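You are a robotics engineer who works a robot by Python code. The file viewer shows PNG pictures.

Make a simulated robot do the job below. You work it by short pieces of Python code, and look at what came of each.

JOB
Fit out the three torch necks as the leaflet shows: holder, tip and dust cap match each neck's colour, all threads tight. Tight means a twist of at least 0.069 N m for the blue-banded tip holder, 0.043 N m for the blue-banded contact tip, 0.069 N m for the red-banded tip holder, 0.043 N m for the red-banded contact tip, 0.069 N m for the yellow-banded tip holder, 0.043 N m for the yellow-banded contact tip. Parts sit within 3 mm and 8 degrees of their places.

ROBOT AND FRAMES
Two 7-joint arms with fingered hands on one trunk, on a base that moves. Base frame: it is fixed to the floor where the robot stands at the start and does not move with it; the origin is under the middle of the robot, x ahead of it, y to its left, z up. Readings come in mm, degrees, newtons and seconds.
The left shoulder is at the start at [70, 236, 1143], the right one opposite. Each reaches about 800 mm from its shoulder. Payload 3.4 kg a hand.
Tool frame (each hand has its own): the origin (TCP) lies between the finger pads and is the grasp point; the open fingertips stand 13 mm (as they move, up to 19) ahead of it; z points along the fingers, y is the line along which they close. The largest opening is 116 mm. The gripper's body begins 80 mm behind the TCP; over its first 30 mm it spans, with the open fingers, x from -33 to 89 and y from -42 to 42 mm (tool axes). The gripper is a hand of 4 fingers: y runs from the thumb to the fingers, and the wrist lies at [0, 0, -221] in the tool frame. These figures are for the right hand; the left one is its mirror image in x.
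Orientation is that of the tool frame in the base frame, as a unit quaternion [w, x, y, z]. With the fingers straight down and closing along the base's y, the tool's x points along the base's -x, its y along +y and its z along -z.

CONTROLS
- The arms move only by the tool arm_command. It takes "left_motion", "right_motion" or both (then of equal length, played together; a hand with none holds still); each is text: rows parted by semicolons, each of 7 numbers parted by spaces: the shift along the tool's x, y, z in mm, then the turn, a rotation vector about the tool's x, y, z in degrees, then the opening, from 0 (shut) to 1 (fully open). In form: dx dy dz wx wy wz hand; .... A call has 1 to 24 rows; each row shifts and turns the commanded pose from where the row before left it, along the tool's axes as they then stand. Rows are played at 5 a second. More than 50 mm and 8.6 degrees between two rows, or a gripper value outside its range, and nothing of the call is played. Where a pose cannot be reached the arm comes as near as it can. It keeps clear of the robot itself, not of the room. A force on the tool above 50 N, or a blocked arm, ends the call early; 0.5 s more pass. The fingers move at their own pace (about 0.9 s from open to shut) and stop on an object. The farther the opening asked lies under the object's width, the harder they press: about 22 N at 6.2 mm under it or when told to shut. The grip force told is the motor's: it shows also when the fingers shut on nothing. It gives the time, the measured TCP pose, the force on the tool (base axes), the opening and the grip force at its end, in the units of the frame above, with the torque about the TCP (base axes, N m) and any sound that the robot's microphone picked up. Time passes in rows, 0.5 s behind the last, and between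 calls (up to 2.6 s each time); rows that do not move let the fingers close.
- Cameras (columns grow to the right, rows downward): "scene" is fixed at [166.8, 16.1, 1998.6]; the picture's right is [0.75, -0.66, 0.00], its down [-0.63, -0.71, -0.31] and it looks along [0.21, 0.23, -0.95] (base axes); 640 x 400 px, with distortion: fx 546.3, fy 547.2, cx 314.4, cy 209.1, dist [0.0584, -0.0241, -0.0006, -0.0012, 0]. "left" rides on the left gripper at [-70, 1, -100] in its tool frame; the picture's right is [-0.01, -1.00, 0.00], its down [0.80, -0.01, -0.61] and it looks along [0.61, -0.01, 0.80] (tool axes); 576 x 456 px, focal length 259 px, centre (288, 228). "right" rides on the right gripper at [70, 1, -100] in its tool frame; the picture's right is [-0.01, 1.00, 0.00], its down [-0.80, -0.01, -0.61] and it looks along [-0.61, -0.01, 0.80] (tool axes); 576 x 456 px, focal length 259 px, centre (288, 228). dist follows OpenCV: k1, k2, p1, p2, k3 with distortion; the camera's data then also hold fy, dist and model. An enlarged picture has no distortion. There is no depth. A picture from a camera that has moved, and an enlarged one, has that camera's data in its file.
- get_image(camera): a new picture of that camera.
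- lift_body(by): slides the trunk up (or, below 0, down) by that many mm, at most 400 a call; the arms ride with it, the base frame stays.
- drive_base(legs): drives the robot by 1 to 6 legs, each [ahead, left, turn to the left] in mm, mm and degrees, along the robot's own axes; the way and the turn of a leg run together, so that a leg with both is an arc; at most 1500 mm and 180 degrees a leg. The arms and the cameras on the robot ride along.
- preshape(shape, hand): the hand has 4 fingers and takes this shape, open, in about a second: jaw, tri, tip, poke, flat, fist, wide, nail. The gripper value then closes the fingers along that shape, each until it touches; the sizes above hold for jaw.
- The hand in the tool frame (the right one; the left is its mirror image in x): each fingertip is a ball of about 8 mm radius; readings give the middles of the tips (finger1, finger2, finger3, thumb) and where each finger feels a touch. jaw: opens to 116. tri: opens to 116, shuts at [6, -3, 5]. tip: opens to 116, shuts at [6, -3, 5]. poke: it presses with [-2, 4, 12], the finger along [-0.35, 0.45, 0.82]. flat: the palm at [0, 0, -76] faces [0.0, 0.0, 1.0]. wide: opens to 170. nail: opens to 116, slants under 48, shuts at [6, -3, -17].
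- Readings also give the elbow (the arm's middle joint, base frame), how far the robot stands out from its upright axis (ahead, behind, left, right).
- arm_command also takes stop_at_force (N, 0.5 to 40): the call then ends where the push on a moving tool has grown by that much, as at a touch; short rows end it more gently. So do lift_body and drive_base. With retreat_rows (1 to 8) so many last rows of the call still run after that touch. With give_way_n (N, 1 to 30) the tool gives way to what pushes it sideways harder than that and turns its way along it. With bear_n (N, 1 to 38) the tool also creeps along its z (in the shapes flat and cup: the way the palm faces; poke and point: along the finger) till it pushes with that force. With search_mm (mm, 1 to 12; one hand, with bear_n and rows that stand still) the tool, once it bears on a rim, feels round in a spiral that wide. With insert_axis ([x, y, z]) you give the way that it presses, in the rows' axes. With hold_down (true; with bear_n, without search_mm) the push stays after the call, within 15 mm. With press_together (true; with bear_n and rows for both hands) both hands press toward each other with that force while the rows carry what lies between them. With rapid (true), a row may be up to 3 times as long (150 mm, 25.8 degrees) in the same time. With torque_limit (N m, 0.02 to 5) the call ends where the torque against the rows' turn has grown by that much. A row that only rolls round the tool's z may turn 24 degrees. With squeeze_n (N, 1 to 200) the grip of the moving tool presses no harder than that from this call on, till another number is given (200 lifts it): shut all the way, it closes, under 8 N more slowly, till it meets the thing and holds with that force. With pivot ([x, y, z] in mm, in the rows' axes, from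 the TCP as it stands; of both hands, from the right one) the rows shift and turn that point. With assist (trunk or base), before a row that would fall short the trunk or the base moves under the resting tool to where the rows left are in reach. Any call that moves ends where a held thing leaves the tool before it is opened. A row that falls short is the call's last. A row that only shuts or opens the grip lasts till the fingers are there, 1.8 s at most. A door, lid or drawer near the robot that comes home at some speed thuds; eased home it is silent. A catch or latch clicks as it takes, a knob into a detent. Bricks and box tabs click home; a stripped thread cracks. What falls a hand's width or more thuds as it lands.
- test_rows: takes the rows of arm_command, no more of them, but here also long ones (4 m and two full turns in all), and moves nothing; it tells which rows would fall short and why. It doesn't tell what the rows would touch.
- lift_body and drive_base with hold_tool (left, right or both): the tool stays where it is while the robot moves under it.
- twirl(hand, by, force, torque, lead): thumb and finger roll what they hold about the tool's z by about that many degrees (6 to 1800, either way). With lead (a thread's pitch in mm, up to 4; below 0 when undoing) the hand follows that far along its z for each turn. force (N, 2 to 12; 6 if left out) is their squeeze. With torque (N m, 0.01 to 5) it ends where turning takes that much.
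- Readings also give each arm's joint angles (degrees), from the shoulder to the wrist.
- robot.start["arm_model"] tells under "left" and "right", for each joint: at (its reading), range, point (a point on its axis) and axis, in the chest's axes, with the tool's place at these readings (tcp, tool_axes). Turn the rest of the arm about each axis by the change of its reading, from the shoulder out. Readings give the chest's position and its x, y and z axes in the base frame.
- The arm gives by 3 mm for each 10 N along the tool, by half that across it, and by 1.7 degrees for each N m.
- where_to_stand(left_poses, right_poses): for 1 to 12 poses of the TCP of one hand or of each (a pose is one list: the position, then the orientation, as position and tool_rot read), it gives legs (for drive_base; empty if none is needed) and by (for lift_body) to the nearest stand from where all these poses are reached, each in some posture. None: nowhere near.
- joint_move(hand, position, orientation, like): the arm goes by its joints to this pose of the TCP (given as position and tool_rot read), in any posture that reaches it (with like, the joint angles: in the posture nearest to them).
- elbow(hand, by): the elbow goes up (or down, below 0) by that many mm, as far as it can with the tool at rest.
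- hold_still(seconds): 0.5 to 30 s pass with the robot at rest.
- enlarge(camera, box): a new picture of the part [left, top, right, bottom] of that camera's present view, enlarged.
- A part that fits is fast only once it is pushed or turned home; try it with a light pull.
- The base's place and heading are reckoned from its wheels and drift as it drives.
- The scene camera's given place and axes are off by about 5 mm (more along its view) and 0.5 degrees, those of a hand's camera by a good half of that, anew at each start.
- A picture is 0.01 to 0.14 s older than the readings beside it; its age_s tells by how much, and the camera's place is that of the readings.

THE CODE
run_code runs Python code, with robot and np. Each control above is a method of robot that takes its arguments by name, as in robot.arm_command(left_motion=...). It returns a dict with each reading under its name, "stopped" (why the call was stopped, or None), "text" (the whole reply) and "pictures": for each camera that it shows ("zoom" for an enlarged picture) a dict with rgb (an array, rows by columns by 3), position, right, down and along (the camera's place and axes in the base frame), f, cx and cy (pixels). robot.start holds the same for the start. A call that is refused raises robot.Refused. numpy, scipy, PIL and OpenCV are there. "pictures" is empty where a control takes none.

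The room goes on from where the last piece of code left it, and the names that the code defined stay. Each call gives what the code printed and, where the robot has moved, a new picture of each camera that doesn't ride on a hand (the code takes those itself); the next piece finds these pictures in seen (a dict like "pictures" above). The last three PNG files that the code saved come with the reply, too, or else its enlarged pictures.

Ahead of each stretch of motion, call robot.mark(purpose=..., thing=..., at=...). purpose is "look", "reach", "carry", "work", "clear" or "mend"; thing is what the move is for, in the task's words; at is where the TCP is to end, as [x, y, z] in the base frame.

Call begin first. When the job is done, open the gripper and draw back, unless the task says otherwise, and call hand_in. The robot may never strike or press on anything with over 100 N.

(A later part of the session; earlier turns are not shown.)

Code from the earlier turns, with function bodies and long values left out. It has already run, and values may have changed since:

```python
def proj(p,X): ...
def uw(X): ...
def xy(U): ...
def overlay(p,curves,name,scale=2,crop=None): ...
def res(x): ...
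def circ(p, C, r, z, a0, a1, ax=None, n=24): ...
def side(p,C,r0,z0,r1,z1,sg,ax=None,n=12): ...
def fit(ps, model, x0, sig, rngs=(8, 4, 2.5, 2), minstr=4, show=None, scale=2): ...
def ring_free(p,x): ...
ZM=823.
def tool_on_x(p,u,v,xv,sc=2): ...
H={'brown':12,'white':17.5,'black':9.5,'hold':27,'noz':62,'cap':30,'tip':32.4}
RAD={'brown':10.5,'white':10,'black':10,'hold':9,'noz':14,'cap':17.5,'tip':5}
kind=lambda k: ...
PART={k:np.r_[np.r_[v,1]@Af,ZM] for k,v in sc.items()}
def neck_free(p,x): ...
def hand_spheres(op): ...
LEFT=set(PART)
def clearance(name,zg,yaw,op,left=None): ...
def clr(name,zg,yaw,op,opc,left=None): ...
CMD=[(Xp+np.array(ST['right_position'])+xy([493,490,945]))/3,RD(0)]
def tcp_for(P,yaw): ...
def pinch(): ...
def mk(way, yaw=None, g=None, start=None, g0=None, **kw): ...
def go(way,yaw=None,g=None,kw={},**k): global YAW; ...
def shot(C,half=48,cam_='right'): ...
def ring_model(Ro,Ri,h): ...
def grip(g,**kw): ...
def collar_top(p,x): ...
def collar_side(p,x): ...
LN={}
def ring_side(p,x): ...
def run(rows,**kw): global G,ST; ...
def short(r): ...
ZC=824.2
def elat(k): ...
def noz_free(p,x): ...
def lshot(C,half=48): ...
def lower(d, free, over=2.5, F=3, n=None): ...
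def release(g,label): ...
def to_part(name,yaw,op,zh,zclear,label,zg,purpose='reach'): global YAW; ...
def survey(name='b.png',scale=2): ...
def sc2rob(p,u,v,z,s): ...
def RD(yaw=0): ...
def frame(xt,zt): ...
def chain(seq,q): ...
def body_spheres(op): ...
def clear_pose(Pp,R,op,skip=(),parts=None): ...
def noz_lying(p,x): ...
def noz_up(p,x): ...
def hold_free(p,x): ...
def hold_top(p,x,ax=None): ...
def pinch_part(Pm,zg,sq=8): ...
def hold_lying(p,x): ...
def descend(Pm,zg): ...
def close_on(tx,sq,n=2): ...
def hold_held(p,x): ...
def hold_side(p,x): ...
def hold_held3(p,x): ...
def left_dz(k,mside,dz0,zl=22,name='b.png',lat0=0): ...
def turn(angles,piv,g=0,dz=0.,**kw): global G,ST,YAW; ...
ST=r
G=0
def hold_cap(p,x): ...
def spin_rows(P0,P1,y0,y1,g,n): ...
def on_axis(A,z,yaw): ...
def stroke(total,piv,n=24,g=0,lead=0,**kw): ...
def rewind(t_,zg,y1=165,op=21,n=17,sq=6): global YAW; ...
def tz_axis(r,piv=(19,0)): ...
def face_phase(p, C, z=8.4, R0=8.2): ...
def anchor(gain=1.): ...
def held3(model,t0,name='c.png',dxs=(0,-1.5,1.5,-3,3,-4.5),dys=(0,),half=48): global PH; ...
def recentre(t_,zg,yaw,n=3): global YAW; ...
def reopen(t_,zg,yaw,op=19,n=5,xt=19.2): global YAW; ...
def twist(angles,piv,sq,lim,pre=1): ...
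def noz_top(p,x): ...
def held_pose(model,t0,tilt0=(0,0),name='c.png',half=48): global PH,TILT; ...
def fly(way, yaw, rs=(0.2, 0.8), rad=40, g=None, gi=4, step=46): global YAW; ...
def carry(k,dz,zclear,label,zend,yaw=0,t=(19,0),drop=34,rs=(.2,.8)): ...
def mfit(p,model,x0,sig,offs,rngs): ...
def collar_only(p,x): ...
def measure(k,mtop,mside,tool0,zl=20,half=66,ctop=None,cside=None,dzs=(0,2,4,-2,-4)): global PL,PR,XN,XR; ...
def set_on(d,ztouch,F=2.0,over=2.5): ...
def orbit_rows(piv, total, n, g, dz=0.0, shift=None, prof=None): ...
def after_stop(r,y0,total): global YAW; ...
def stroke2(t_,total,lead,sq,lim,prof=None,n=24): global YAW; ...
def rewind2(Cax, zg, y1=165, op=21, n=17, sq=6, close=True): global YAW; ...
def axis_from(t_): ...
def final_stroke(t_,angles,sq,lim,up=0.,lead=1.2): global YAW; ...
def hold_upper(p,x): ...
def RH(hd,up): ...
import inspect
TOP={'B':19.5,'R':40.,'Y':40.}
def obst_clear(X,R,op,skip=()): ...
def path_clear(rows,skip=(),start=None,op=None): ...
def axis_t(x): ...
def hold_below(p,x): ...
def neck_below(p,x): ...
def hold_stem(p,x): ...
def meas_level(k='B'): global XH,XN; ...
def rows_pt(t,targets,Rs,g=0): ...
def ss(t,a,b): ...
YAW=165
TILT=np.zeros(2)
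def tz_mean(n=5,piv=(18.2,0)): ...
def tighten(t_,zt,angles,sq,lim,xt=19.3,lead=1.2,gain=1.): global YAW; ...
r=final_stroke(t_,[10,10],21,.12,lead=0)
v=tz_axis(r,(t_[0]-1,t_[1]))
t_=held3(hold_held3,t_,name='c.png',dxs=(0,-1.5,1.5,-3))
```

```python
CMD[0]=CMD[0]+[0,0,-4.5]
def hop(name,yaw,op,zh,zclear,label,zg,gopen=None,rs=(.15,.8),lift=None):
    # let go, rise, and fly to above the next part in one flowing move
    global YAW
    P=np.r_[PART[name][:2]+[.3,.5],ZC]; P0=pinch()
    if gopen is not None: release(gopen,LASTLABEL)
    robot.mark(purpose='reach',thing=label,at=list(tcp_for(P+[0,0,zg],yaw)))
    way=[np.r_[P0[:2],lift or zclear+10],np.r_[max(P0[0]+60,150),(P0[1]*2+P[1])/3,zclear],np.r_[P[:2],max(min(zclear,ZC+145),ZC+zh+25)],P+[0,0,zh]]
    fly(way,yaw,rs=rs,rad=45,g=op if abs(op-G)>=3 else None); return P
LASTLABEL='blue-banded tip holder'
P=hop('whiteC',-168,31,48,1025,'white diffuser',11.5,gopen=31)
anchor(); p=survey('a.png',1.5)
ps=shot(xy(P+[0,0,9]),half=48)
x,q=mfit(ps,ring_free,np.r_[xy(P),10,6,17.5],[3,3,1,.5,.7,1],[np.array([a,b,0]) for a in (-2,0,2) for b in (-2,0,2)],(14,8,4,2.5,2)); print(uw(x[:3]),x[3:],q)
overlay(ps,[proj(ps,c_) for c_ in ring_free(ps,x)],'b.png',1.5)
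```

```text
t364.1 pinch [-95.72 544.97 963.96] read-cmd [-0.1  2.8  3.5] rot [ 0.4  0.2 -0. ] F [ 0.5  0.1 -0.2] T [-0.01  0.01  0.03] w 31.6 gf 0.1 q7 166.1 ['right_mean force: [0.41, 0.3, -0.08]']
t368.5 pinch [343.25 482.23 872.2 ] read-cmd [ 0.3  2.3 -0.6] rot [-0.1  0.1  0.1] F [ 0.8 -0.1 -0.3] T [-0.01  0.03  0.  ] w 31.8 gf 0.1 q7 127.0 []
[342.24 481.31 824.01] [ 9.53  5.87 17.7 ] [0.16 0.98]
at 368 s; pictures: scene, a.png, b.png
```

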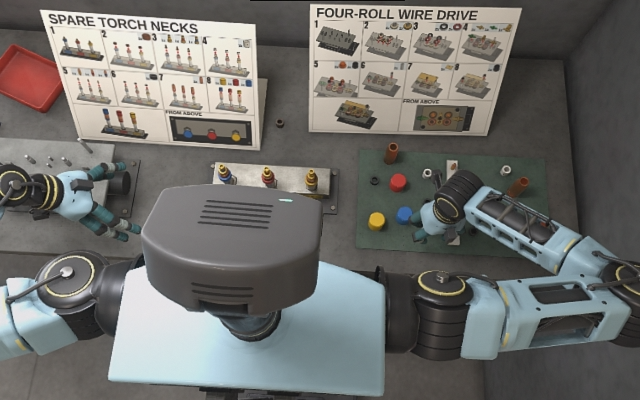

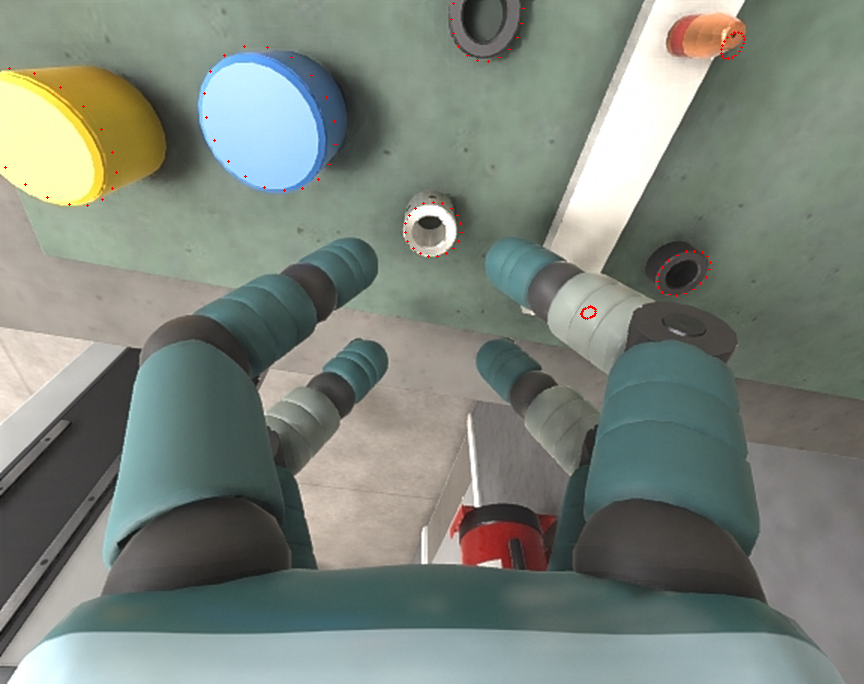

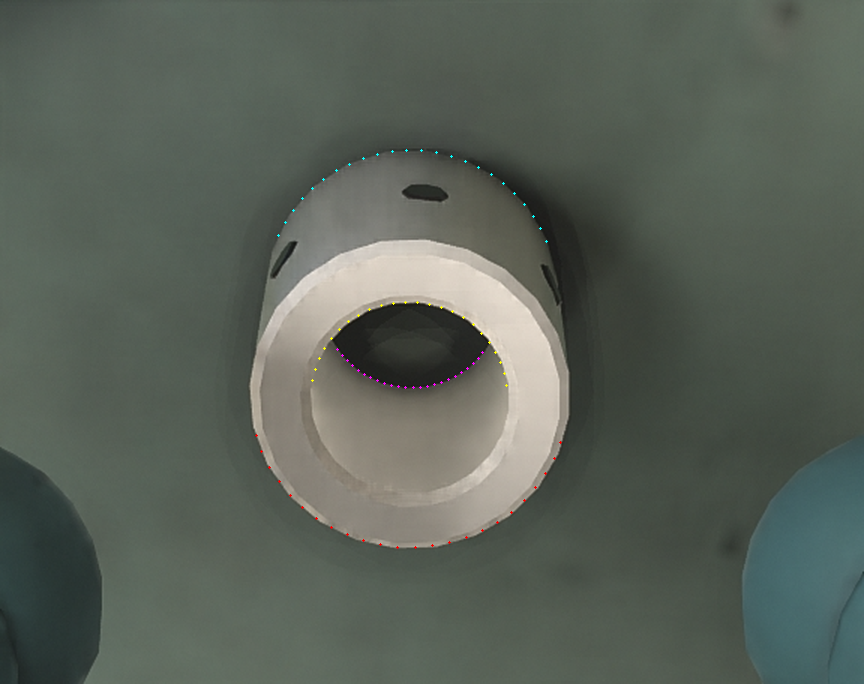

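```python
white=ring_model(9.53,5.87,17.7); Pm=uw(x[:3])
r=pinch_part(Pm,11.5,7); LEFT.discard('whiteC'); LASTLABEL='white diffuser'
def ring_held(Ro,Ri,h):
    def m(p,x):
        C=x[:3]; ax=CMD[1]@np.array([np.sin(np.radians(x[3])),np.sin(np.radians(x[4])),-1]) if len(x)>3 else None
        return [circ(p,C,Ro,h-.5,125,235,ax),circ(p,C,Ro,.4,-55,55,ax),circ(p,C,Ri,h-.5,-80,80,ax),circ(p,C,Ri,0.4,135,225,ax),circ(p,C,Ro-.5,h,-50,50,ax)]
    return m
white_h=ring_held(9.53,5.87,17.7)
t_=held_pose(white_h,[19,0,16.5],name='a.png')
```

```text
t371.2 pinch [342.24 481.31 835.51] read-cmd [0.4 0.8 1.2] rot [ 0.5 -0.   0.1] F [-0.7  0.4  0.5] T [ 0.    0.01 -0.04] w 9.8 gf 1.7 q7 128.3 ['right_mean force: [0.07, 0.08, 0.09]', 'right_touch: [[18.4, 10.8, 4.6], -, -, [18.6, -8.2, 3.9]]']
   tips [[18.7, 16.8, 3.9], [-19.8, 6.2, 5.1], [-19.5, -6.9, 4.8], [18.1, -14.4, 4.1]]
held [19.63  1.16 16.04] tilt [1.02 0.36] [0.26 0.89]
at 371 s; pictures: scene, a.png
```

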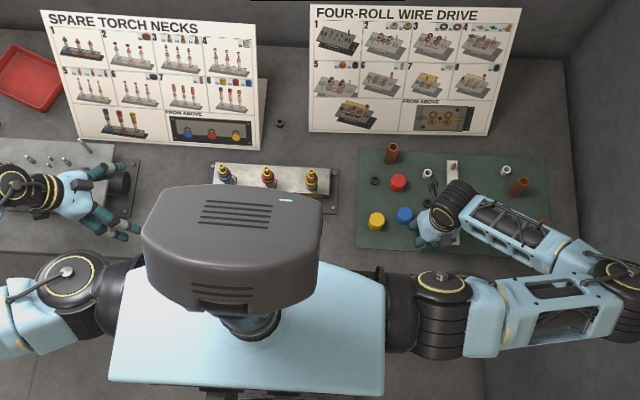

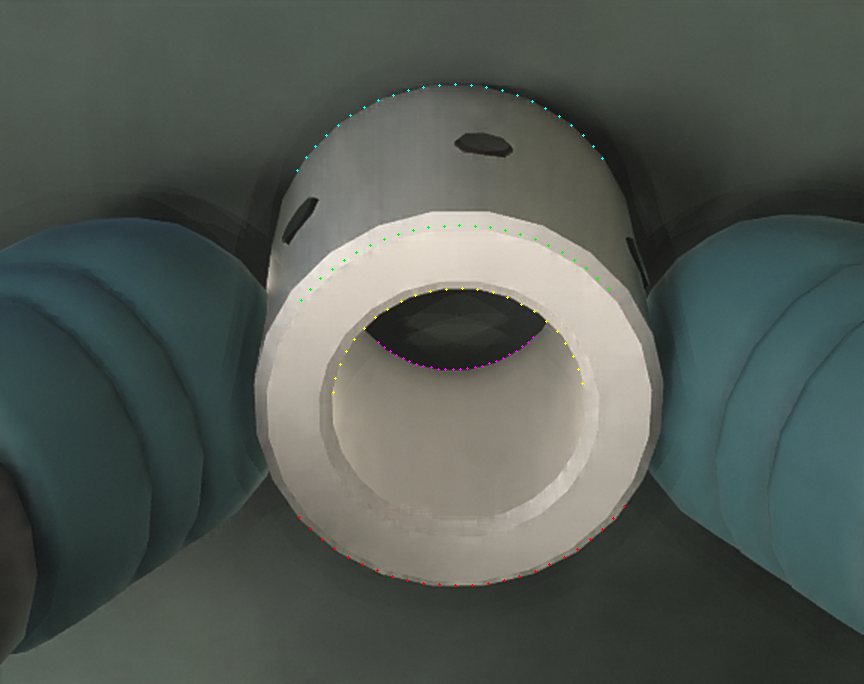

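```python
def white_side(p,x):
    C=x[:3]
    return [side(p,C,9.53,.6,9.53,4,1,n=6),side(p,C,9.53,.6,9.53,7,-1,n=8),circ(p,C,9.3,.1,-70,70,n=18)]
r=carry('Y',45+t_[2]-5,1035,'white diffuser',20.65+11,yaw=-168,t=(t_[0],t_[1]),drop=28)
print(r['right_gripper_force'])
t_=held_pose(white_h,t_,name='c.png')
def tilted(model): return lambda p,x: model(p,np.r_[x[:3],TILT])
d=measure('Y',tilted(white_h),white_side,t_,zl=30,half=70)
```

```text
t375.0 pinch [  83.09  542.62 1003.84] read-cmd [ 0.  -1.7  2.3] rot [ 0.5 -0.   0.1] F [ 0.5 -0.2 -0.9] T [ 0.   -0.04 -0.03] w 7.9 gf 6.8 q7 162.9 ['right_touch: [[18.2, 10.8, 4.3], -, -, [19.3, -7.4, 3.5]]']
6.8
held [19.72  1.14 16.13] tilt [2.47 0.41] [0.45 0.87]
neck [ 82.63 544.71 945.5 ] [0.54 0.9 ] | part in tool [19.81  1.1  15.98] [0.43 0.92] | right d [ 1.36 -1.07 47.37] lat -1.40 | left lat -0.61 dz 48.44 [0.34 0.95] [0.14 1.  ] | fused [ 1.27 -0.63 48.47]
at 375 s; pictures: scene, c.png, a.png, b.png
```

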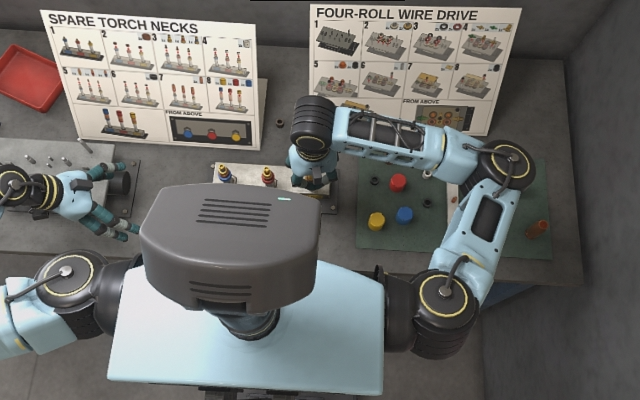

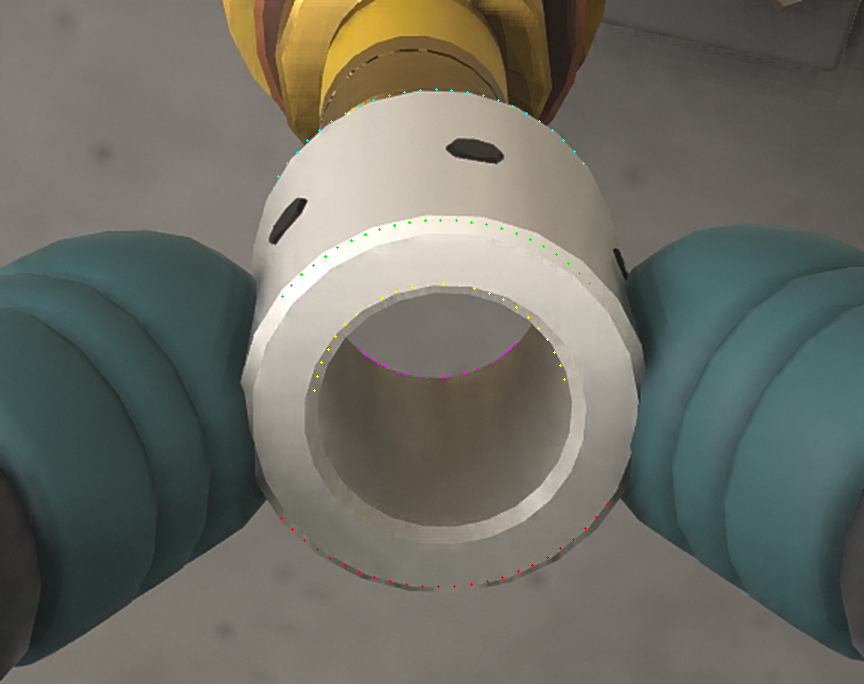

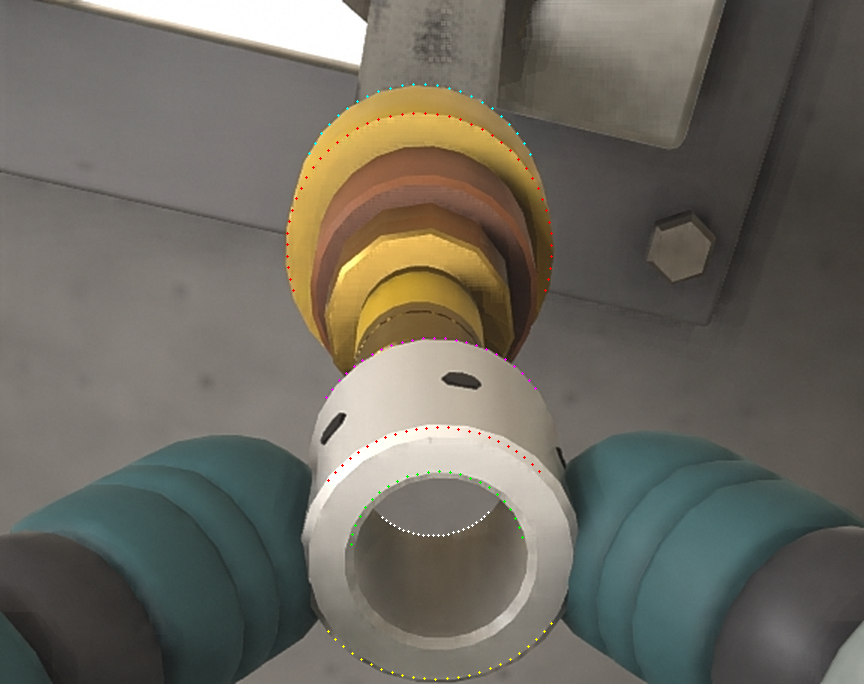

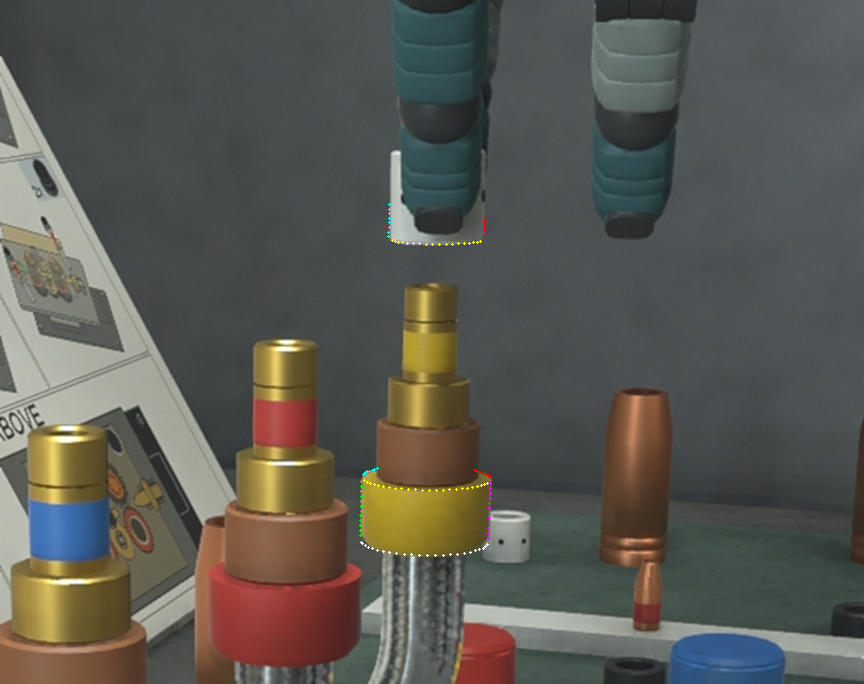

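```python
LEAN={}
for k in 'BRY':
    pl=lshot(LN[k][:3]+[0,0,22],half=48 if k=='B' else 36)
    xl,ql=fit(pl,collar_side,LN[k],[1,1,1.5,.01,.01],rngs=(12,8,6,4,2.5,2))
    xs,qs=fit(pl,hold_upper,xl[:3]+[0,0,11.7],[.5,.5,2],rngs=(6,4,2.5,2)); dl=xs-xl[:3]
    LEAN[k]=elat(k)@dl/40; print(k,'lat %.2f dz %.2f'%(elat(k)@dl,dl[2]),ql,qs)
src=inspect.getsource(measure).replace("dl=xs-xl[:3]","dl=xs-xl[:3]; dl=dl-e*LEAN[k]*dl[2]")
exec(src)
d=measure('Y',tilted(white_h),white_side,t_,zl=30,half=70)
```

```text
B lat 0.06 dz 11.60 [0.18 0.88] [0.58 1.  ]
R lat 0.24 dz 11.77 [0.46 0.77] [0.22 1.  ]
Y lat 0.12 dz 11.63 [0.27 0.94] [0.36 1.  ]
neck [ 82.63 544.72 945.52] [0.6 0.9] | part in tool [19.82  1.09 15.96] [0.42 0.92] | right d [ 1.36 -1.08 47.36] lat -1.40 | left lat -0.76 dz 48.43 [0.34 0.94] [0.15 1.  ] | fused [ 1.28 -0.68 48.42]
at 375 s; pictures: a.png, b.png
```

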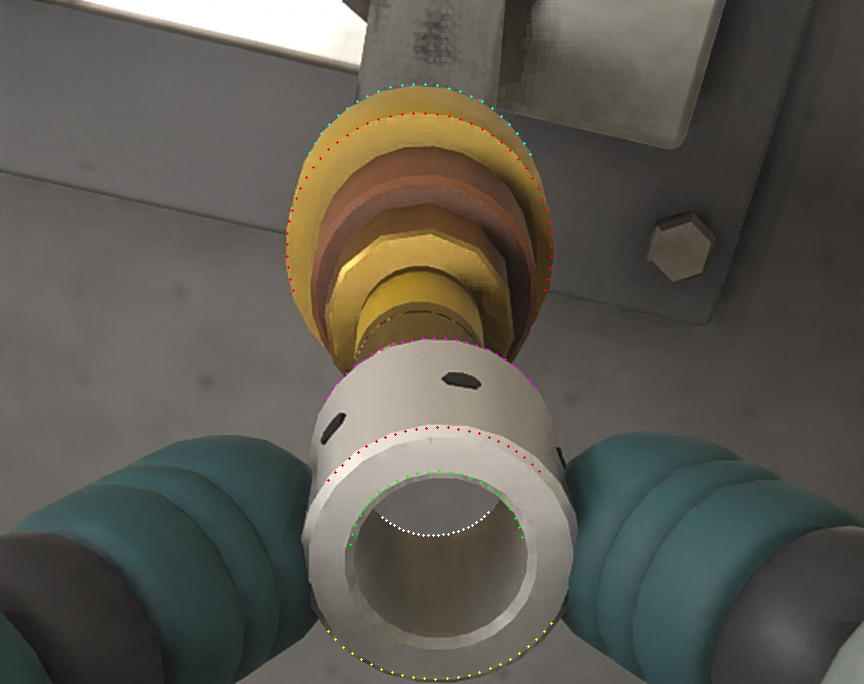

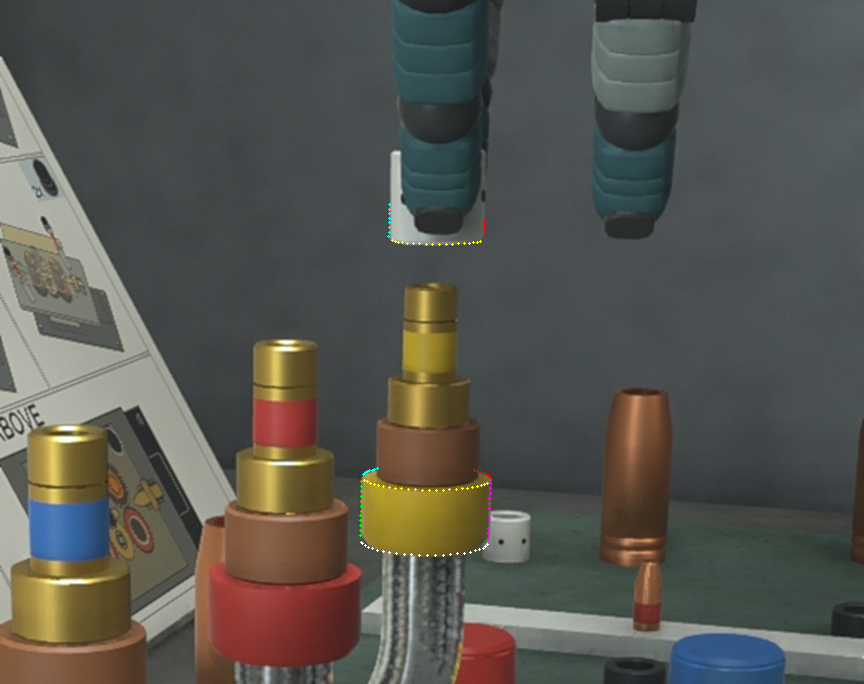

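```python
def slide_on(d,ztouch,F=3,over=2.5,first=5,step=4.5):
    P=pinch()-[d[0],d[1],0]; dz=d[2]-ztouch
    rows=mk([P+[0,0,-first],P+[0,0,-dz-over]],n=int(np.ceil((dz+over)/step)),ease=False,rad=.5)
    return run(rows,stop_at_force=F)
r=slide_on(d,20.65)
dz=left_dz('Y',white_side,20.65,zl=25)
t_=held_pose(white_h,t_,name='c.png')
```

```text
planned end [ 81.81 543.3  973.57]
t377.2 pinch [ 81.81 543.3  975.78] read-cmd [ 1.8 -1.   0.8] rot [ 0.5 -0.   0.1] F [-1.8 -0.8  1.1] T [ 0.02 -0.02 -0.01] w 8.6 gf 6.6 q7 161.8 ['right_touch: [[18.5, 10.4, 4.3], -, -, [18.2, -7.5, 4.4]]', "stopped in row 7 (right hand): the force on the tool changed by as much as was asked; the commanded pose now lies on the row's line, as far along as the tool got"]
left: lat 0.29 dz 20.99 [0.21 0.94] [0.27 1.  ]
held [20.27  1.03 14.07] tilt [ 2.7  -0.07] [0.48 0.85]
at 377 s; pictures: scene, b.png, c.png
```

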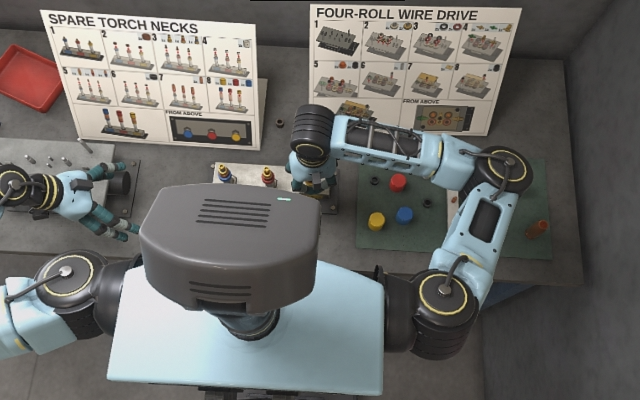

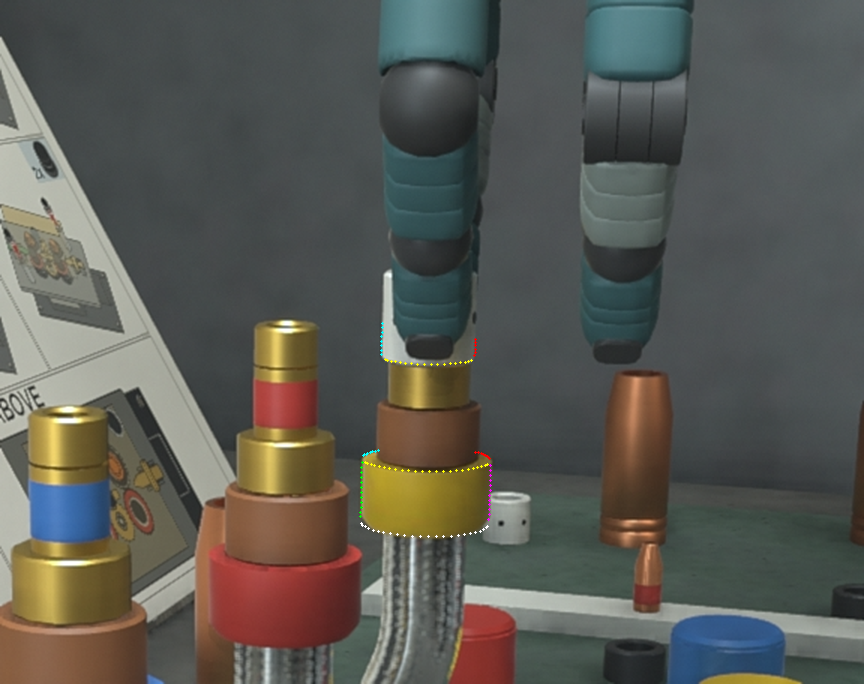

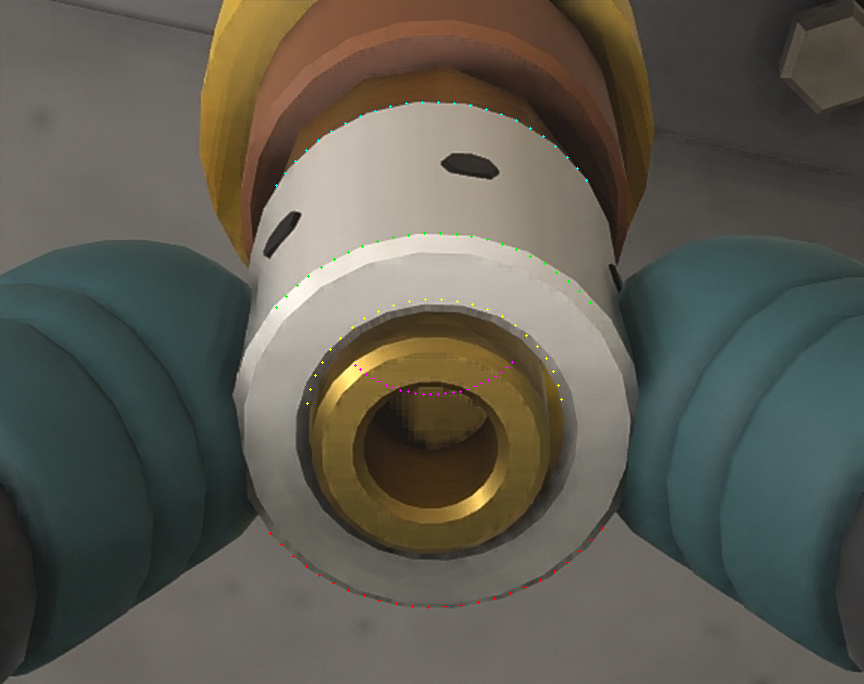

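```python
def look_ring(P,model,h,name='b.png',half=48):
    ps=shot(xy(P+[0,0,h/2]),half=half)
    x,q=mfit(ps,model,xy(P),[3,3,1.5],[np.array([a,b,0]) for a in (-2,0,2) for b in (-2,0,2)],(14,8,4,2.5,2)); print('found',uw(x[:3]),q)
    overlay(ps,[proj(ps,c_) for c_ in model(ps,x)],name,1.2); return uw(x[:3]),q
P=hop('whiteA',0,31,48,1025,'white diffuser',11.5,gopen=31)
anchor(); p=survey('a.png',1.5)
Pm,q=look_ring(P,white,17.7)
```

```text
t378.4 pinch [ 81.81 543.3  975.78] read-cmd [ 1.9 -0.9  0.4] rot [ 0.5 -0.   0.1] F [-0.1 -0.7  0.2] T [-0.01  0.01 -0.03] w 32.3 gf 0.0 q7 161.8 ['right_mean force: [0.08, -0.12, 0.57]']
t383.4 pinch [345.76 611.83 872.2 ] read-cmd [0.2 1.3 1.8] rot [ 0.3 -0.2  0. ] F [0.  0.1 0.4] T [-0.02 -0.01 -0.01] w 32.4 gf 0.1 q7 -55.1 []
found [345.4  612.62 823.  ] [0.19 1.  ]
at 383 s; pictures: scene, a.png, b.png
```

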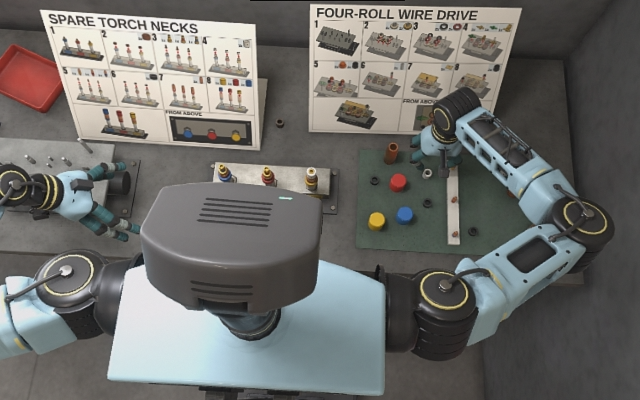

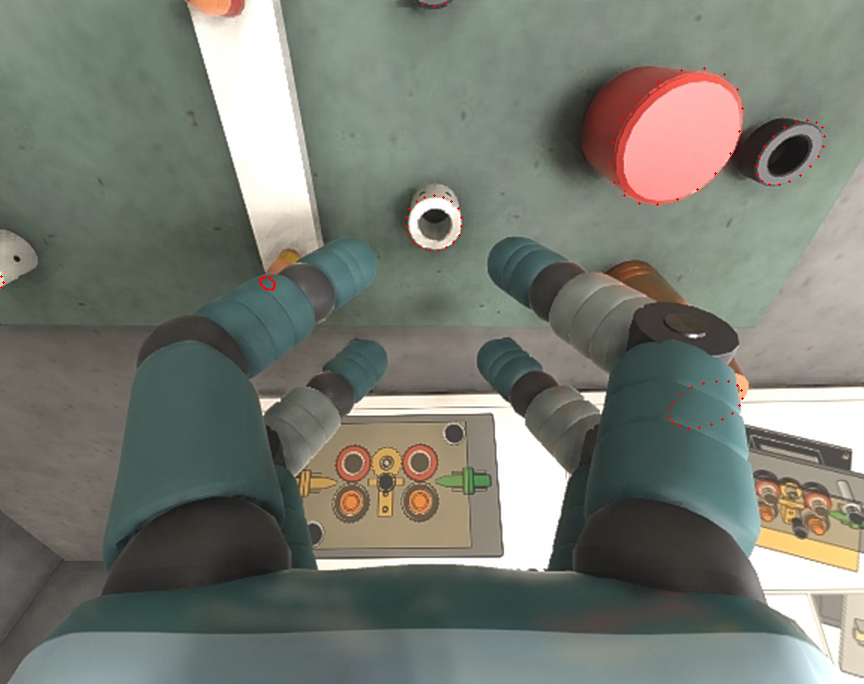

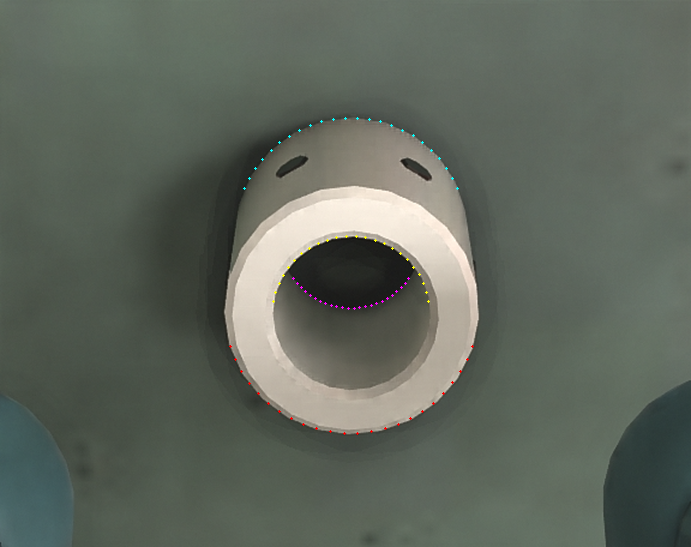

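```python
def fetch_ring(name,Pm,k,zg,sq,mh,mside,hover,label,zend,yaw,zclear,zl,half=70):
    global t_,d,LASTLABEL
    r=pinch_part(Pm,zg,sq); LEFT.discard(name); LASTLABEL=label
    t_=held_pose(mh,[19,0,zg+5],name='c.png')
    assert abs(t_[0]-19.2)<2 and abs(t_[1])<2.5
    r=carry(k,hover+t_[2]-5,zclear,label,zend+t_[2]-5,yaw=yaw,t=(t_[0],t_[1]),drop=28); assert not r['stopped']
    t_=held_pose(mh,t_,name='c.png')
    d=measure(k,tilted(mh),mside,t_,zl=zl,half=half)
fetch_ring('whiteA',Pm,'R',11.5,7,white_h,white_side,45,'white diffuser',20.65,0,1040,30)
```

```text
t386.1 pinch [345.4  612.62 834.5 ] read-cmd [-0.2  0.8  1.6] rot [-0.1  0.1  0.2] F [-0.2  0.2  0. ] T [-0.01  0.01 -0.01] w 9.7 gf 4.0 q7 -56.6 ['right_mean force: [0.2, 0.14, 0.04]', 'right_touch: [[19.2, 10.0, 4.2], -, -, [19.9, -9.6, 5.1]]']
   tips [[18.3, 16.3, 4.9], [-19.5, 6.2, 3.1], [-19.7, -6.8, 3.7], [18.3, -15.2, 5.5]]
held [19.73  0.19 16.35] tilt [-0.13  0.07] [0.3  0.96]
t390.3 pinch [  -5.81  542.53 1004.15] read-cmd [ 1.5 -0.2  3.6] rot [-0.1  0.1  0.2] F [0.1 0.  0.1] T [0.   0.01 0.02] w 8.6 gf 3.1 q7 -6.1 ['right_touch: [[17.6, 9.6, 4.4], -, -, [19.1, -9.4, 3.5]]']
held [19.41 -0.25 16.26] tilt [-0.13  1.15] [0.22 0.89]
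neck [ -7.4  542.04 943.61] [0.44 0.9 ] | part in tool [19.43 -0.25 16.23] [0.16 0.82] | right d [ 1.84  0.06 49.31] lat -0.54 | left lat -1.21 dz 50.38 [0.39 0.9 ] [0.42 0.78] | fused [ 1.86 -0.35 50.39]
at 390 s; pictures: scene, c.png, a.png, b.png
```

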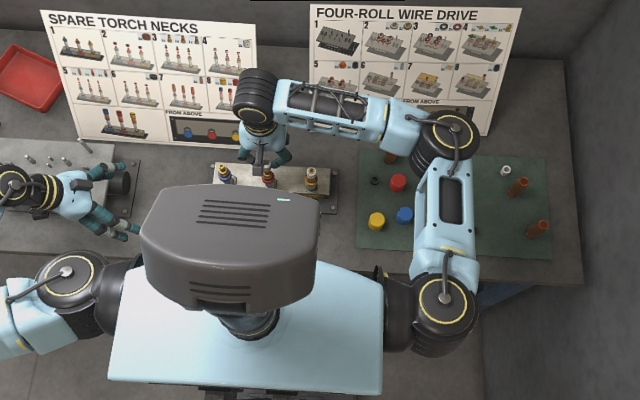

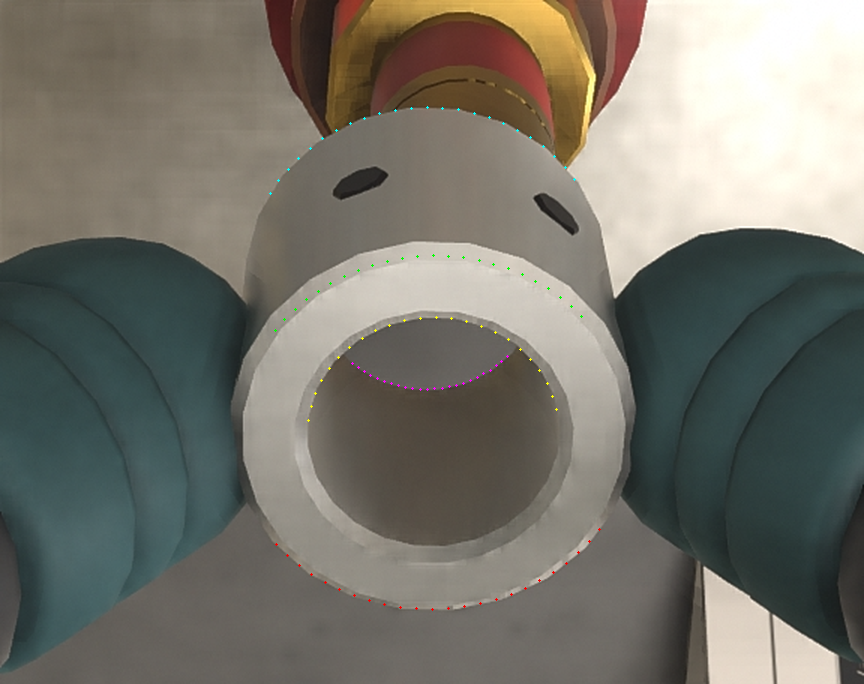

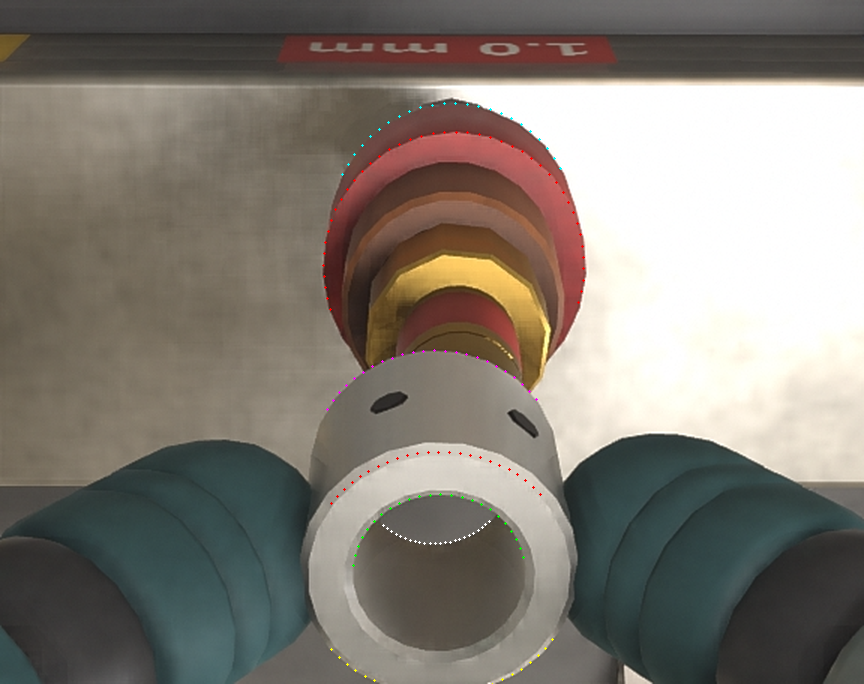

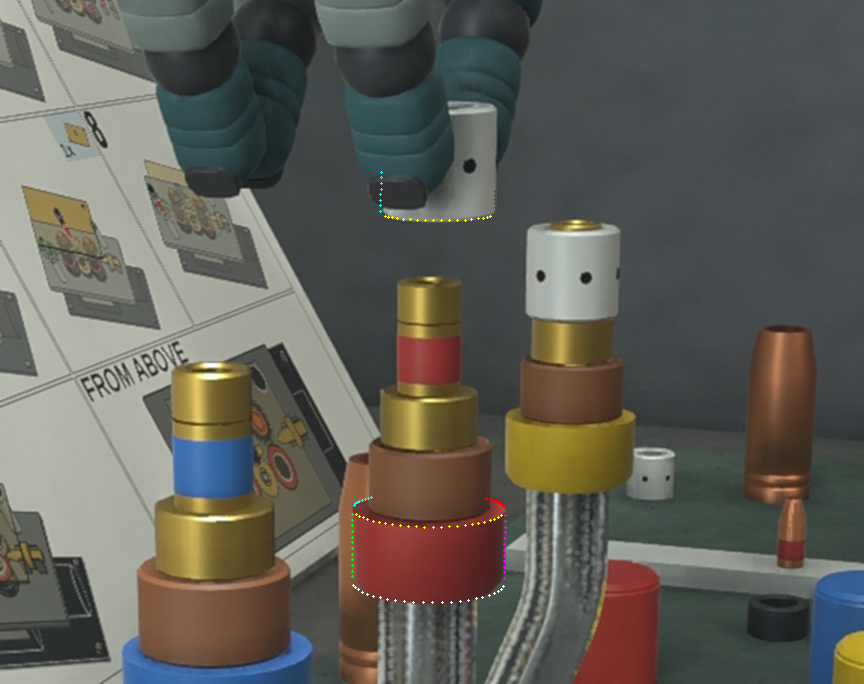

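```python
r=slide_on(d,20.65,first=6)
dz=left_dz('R',white_side,20.65,zl=25)
t_=held_pose(white_h,t_,name='c.png')
if abs(dz-20.9)<.8:
    P=hop('whiteB',15,31,82,1030,'white diffuser',11.5,gopen=31)
    anchor(); p=survey('a.png',1.5)
    Pm,q=look_ring(P,white,17.7,name='c.png')
```

```text
planned end [ -7.67 542.89 971.92]
t392.8 pinch [ -7.67 542.89 975.78] read-cmd [ 0.7 -0.2  0.8] rot [-0.1  0.1  0.2] F [-0.4 -0.4  0.6] T [ 0.02  0.02 -0.01] w 8.9 gf 4.9 q7 -6.9 ['right_touch: [[17.8, 8.5, 3.9], -, -, [19.1, -8.9, 4.6]]', "stopped in row 8 (right hand): the force on the tool changed by as much as was asked; the commanded pose now lies on the row's line, as far along as the tool got"]
left: lat 0.39 dz 21.02 [0.37 0.91] [0.4  0.72]
held [19.19 -0.33 15.13] tilt [1.66 0.74] [0.55 0.78]
t393.9 pinch [ -7.67 542.89 975.78] read-cmd [ 0.8 -0.1  0.7] rot [-0.1  0.1  0.2] F [0.5 0.2 0.4] T [-0.02  0.05  0.02] w 30.7 gf 0.0 q7 -6.8 ['right_mean force: [-0.14, 0.37, 0.31]']
t398.4 pinch [524.9 629.7 906.2] read-cmd [ 0.5  0.9 -0.8] rot [-0.3  0.2  0. ] F [ 0.6 -0.3 -0.3] T [ 0.01 -0.01  0.  ] w 30.7 gf 0.1 q7 -102.1 []
found [523.84 630.26 823.78] [0.15 0.99]
at 398 s; pictures: scene, b.png, a.png, c.png
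```

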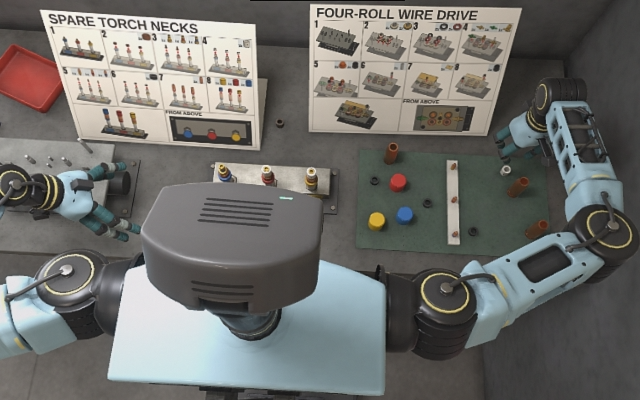

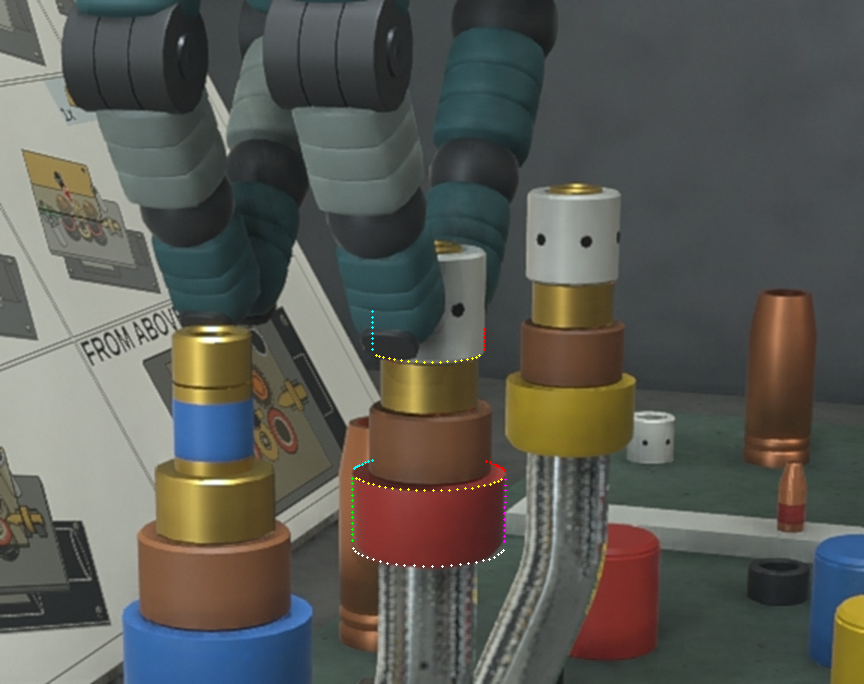

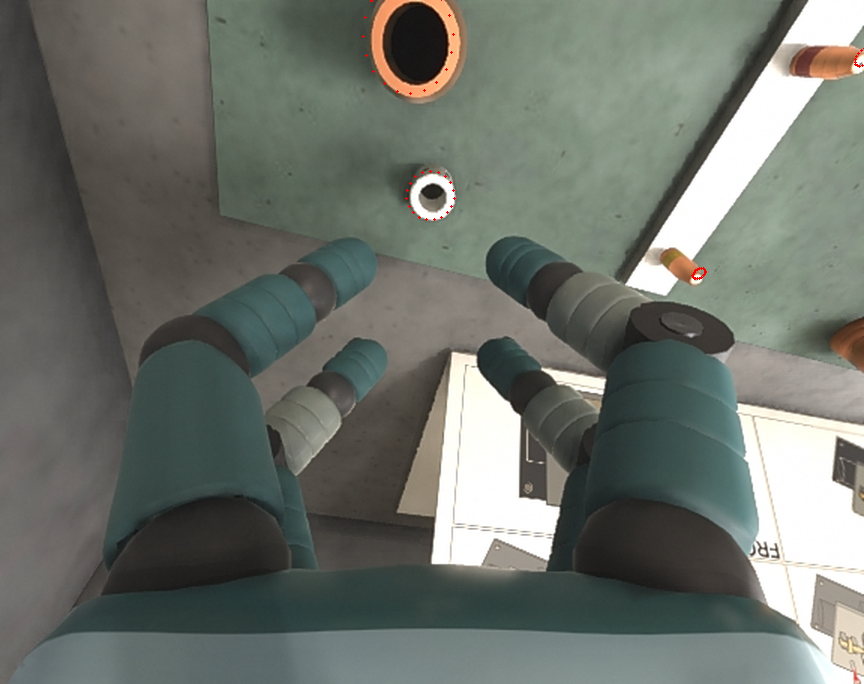

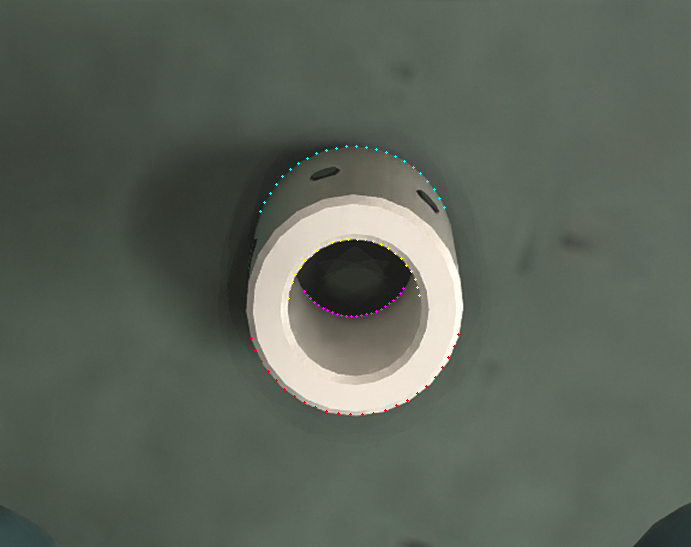

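```python
fetch_ring('whiteB',Pm,'B',11.5,7,white_h,white_side,44,'white diffuser',20.65,0,1040,30)
```

```text
t401.4 pinch [523.84 630.26 835.28] read-cmd [ 0.7 -1.   0.6] rot [ 0.2 -0.2  0.1] F [ 0.4 -0.3  0.6] T [-0.01  0.    0.02] w 9.7 gf 6.4 q7 -104.8 ['right_mean force: [0.06, -0.04, 0.15]', 'right_touch: [[18.1, 9.3, 3.7], -, -, [19.6, -8.8, 3.4]]']
   tips [[18.9, 14.7, 4.3], [-19.8, 6.9, 4.1], [-18.9, -5.8, 4.1], [18.5, -14.9, 3.8]]
held [19.08  0.12 15.48] tilt [-0.21 -0.24] [0.31 0.96]
t406.5 pinch [ -95.48  542.48 1002.28] read-cmd [1.6 1.  0.9] rot [ 0.4  0.1 -0.1] F [-1.  -0.6  0.1] T [-0.03  0.    0.02] w 9.6 gf 6.9 q7 -6.8 ['right_touch: [[18.3, 9.3, 4.1], -, -, [19.2, -9.1, 4.8]]']
held [18.68 -0.07 15.46] tilt [-0.1   0.14] [0.22 0.85]
neck [-97.23 541.05 945.83] [0.38 1.  ] | part in tool [18.7  -0.08 15.43] [0.16 0.78] | right d [ 1.83  1.73 46.01] lat 0.81 | left lat -0.02 dz 47.13 [0.33 0.92] [0.15 0.75] | fused [ 1.87  1.25 47.16]
at 407 s; pictures: scene, c.png, a.png, b.png
```

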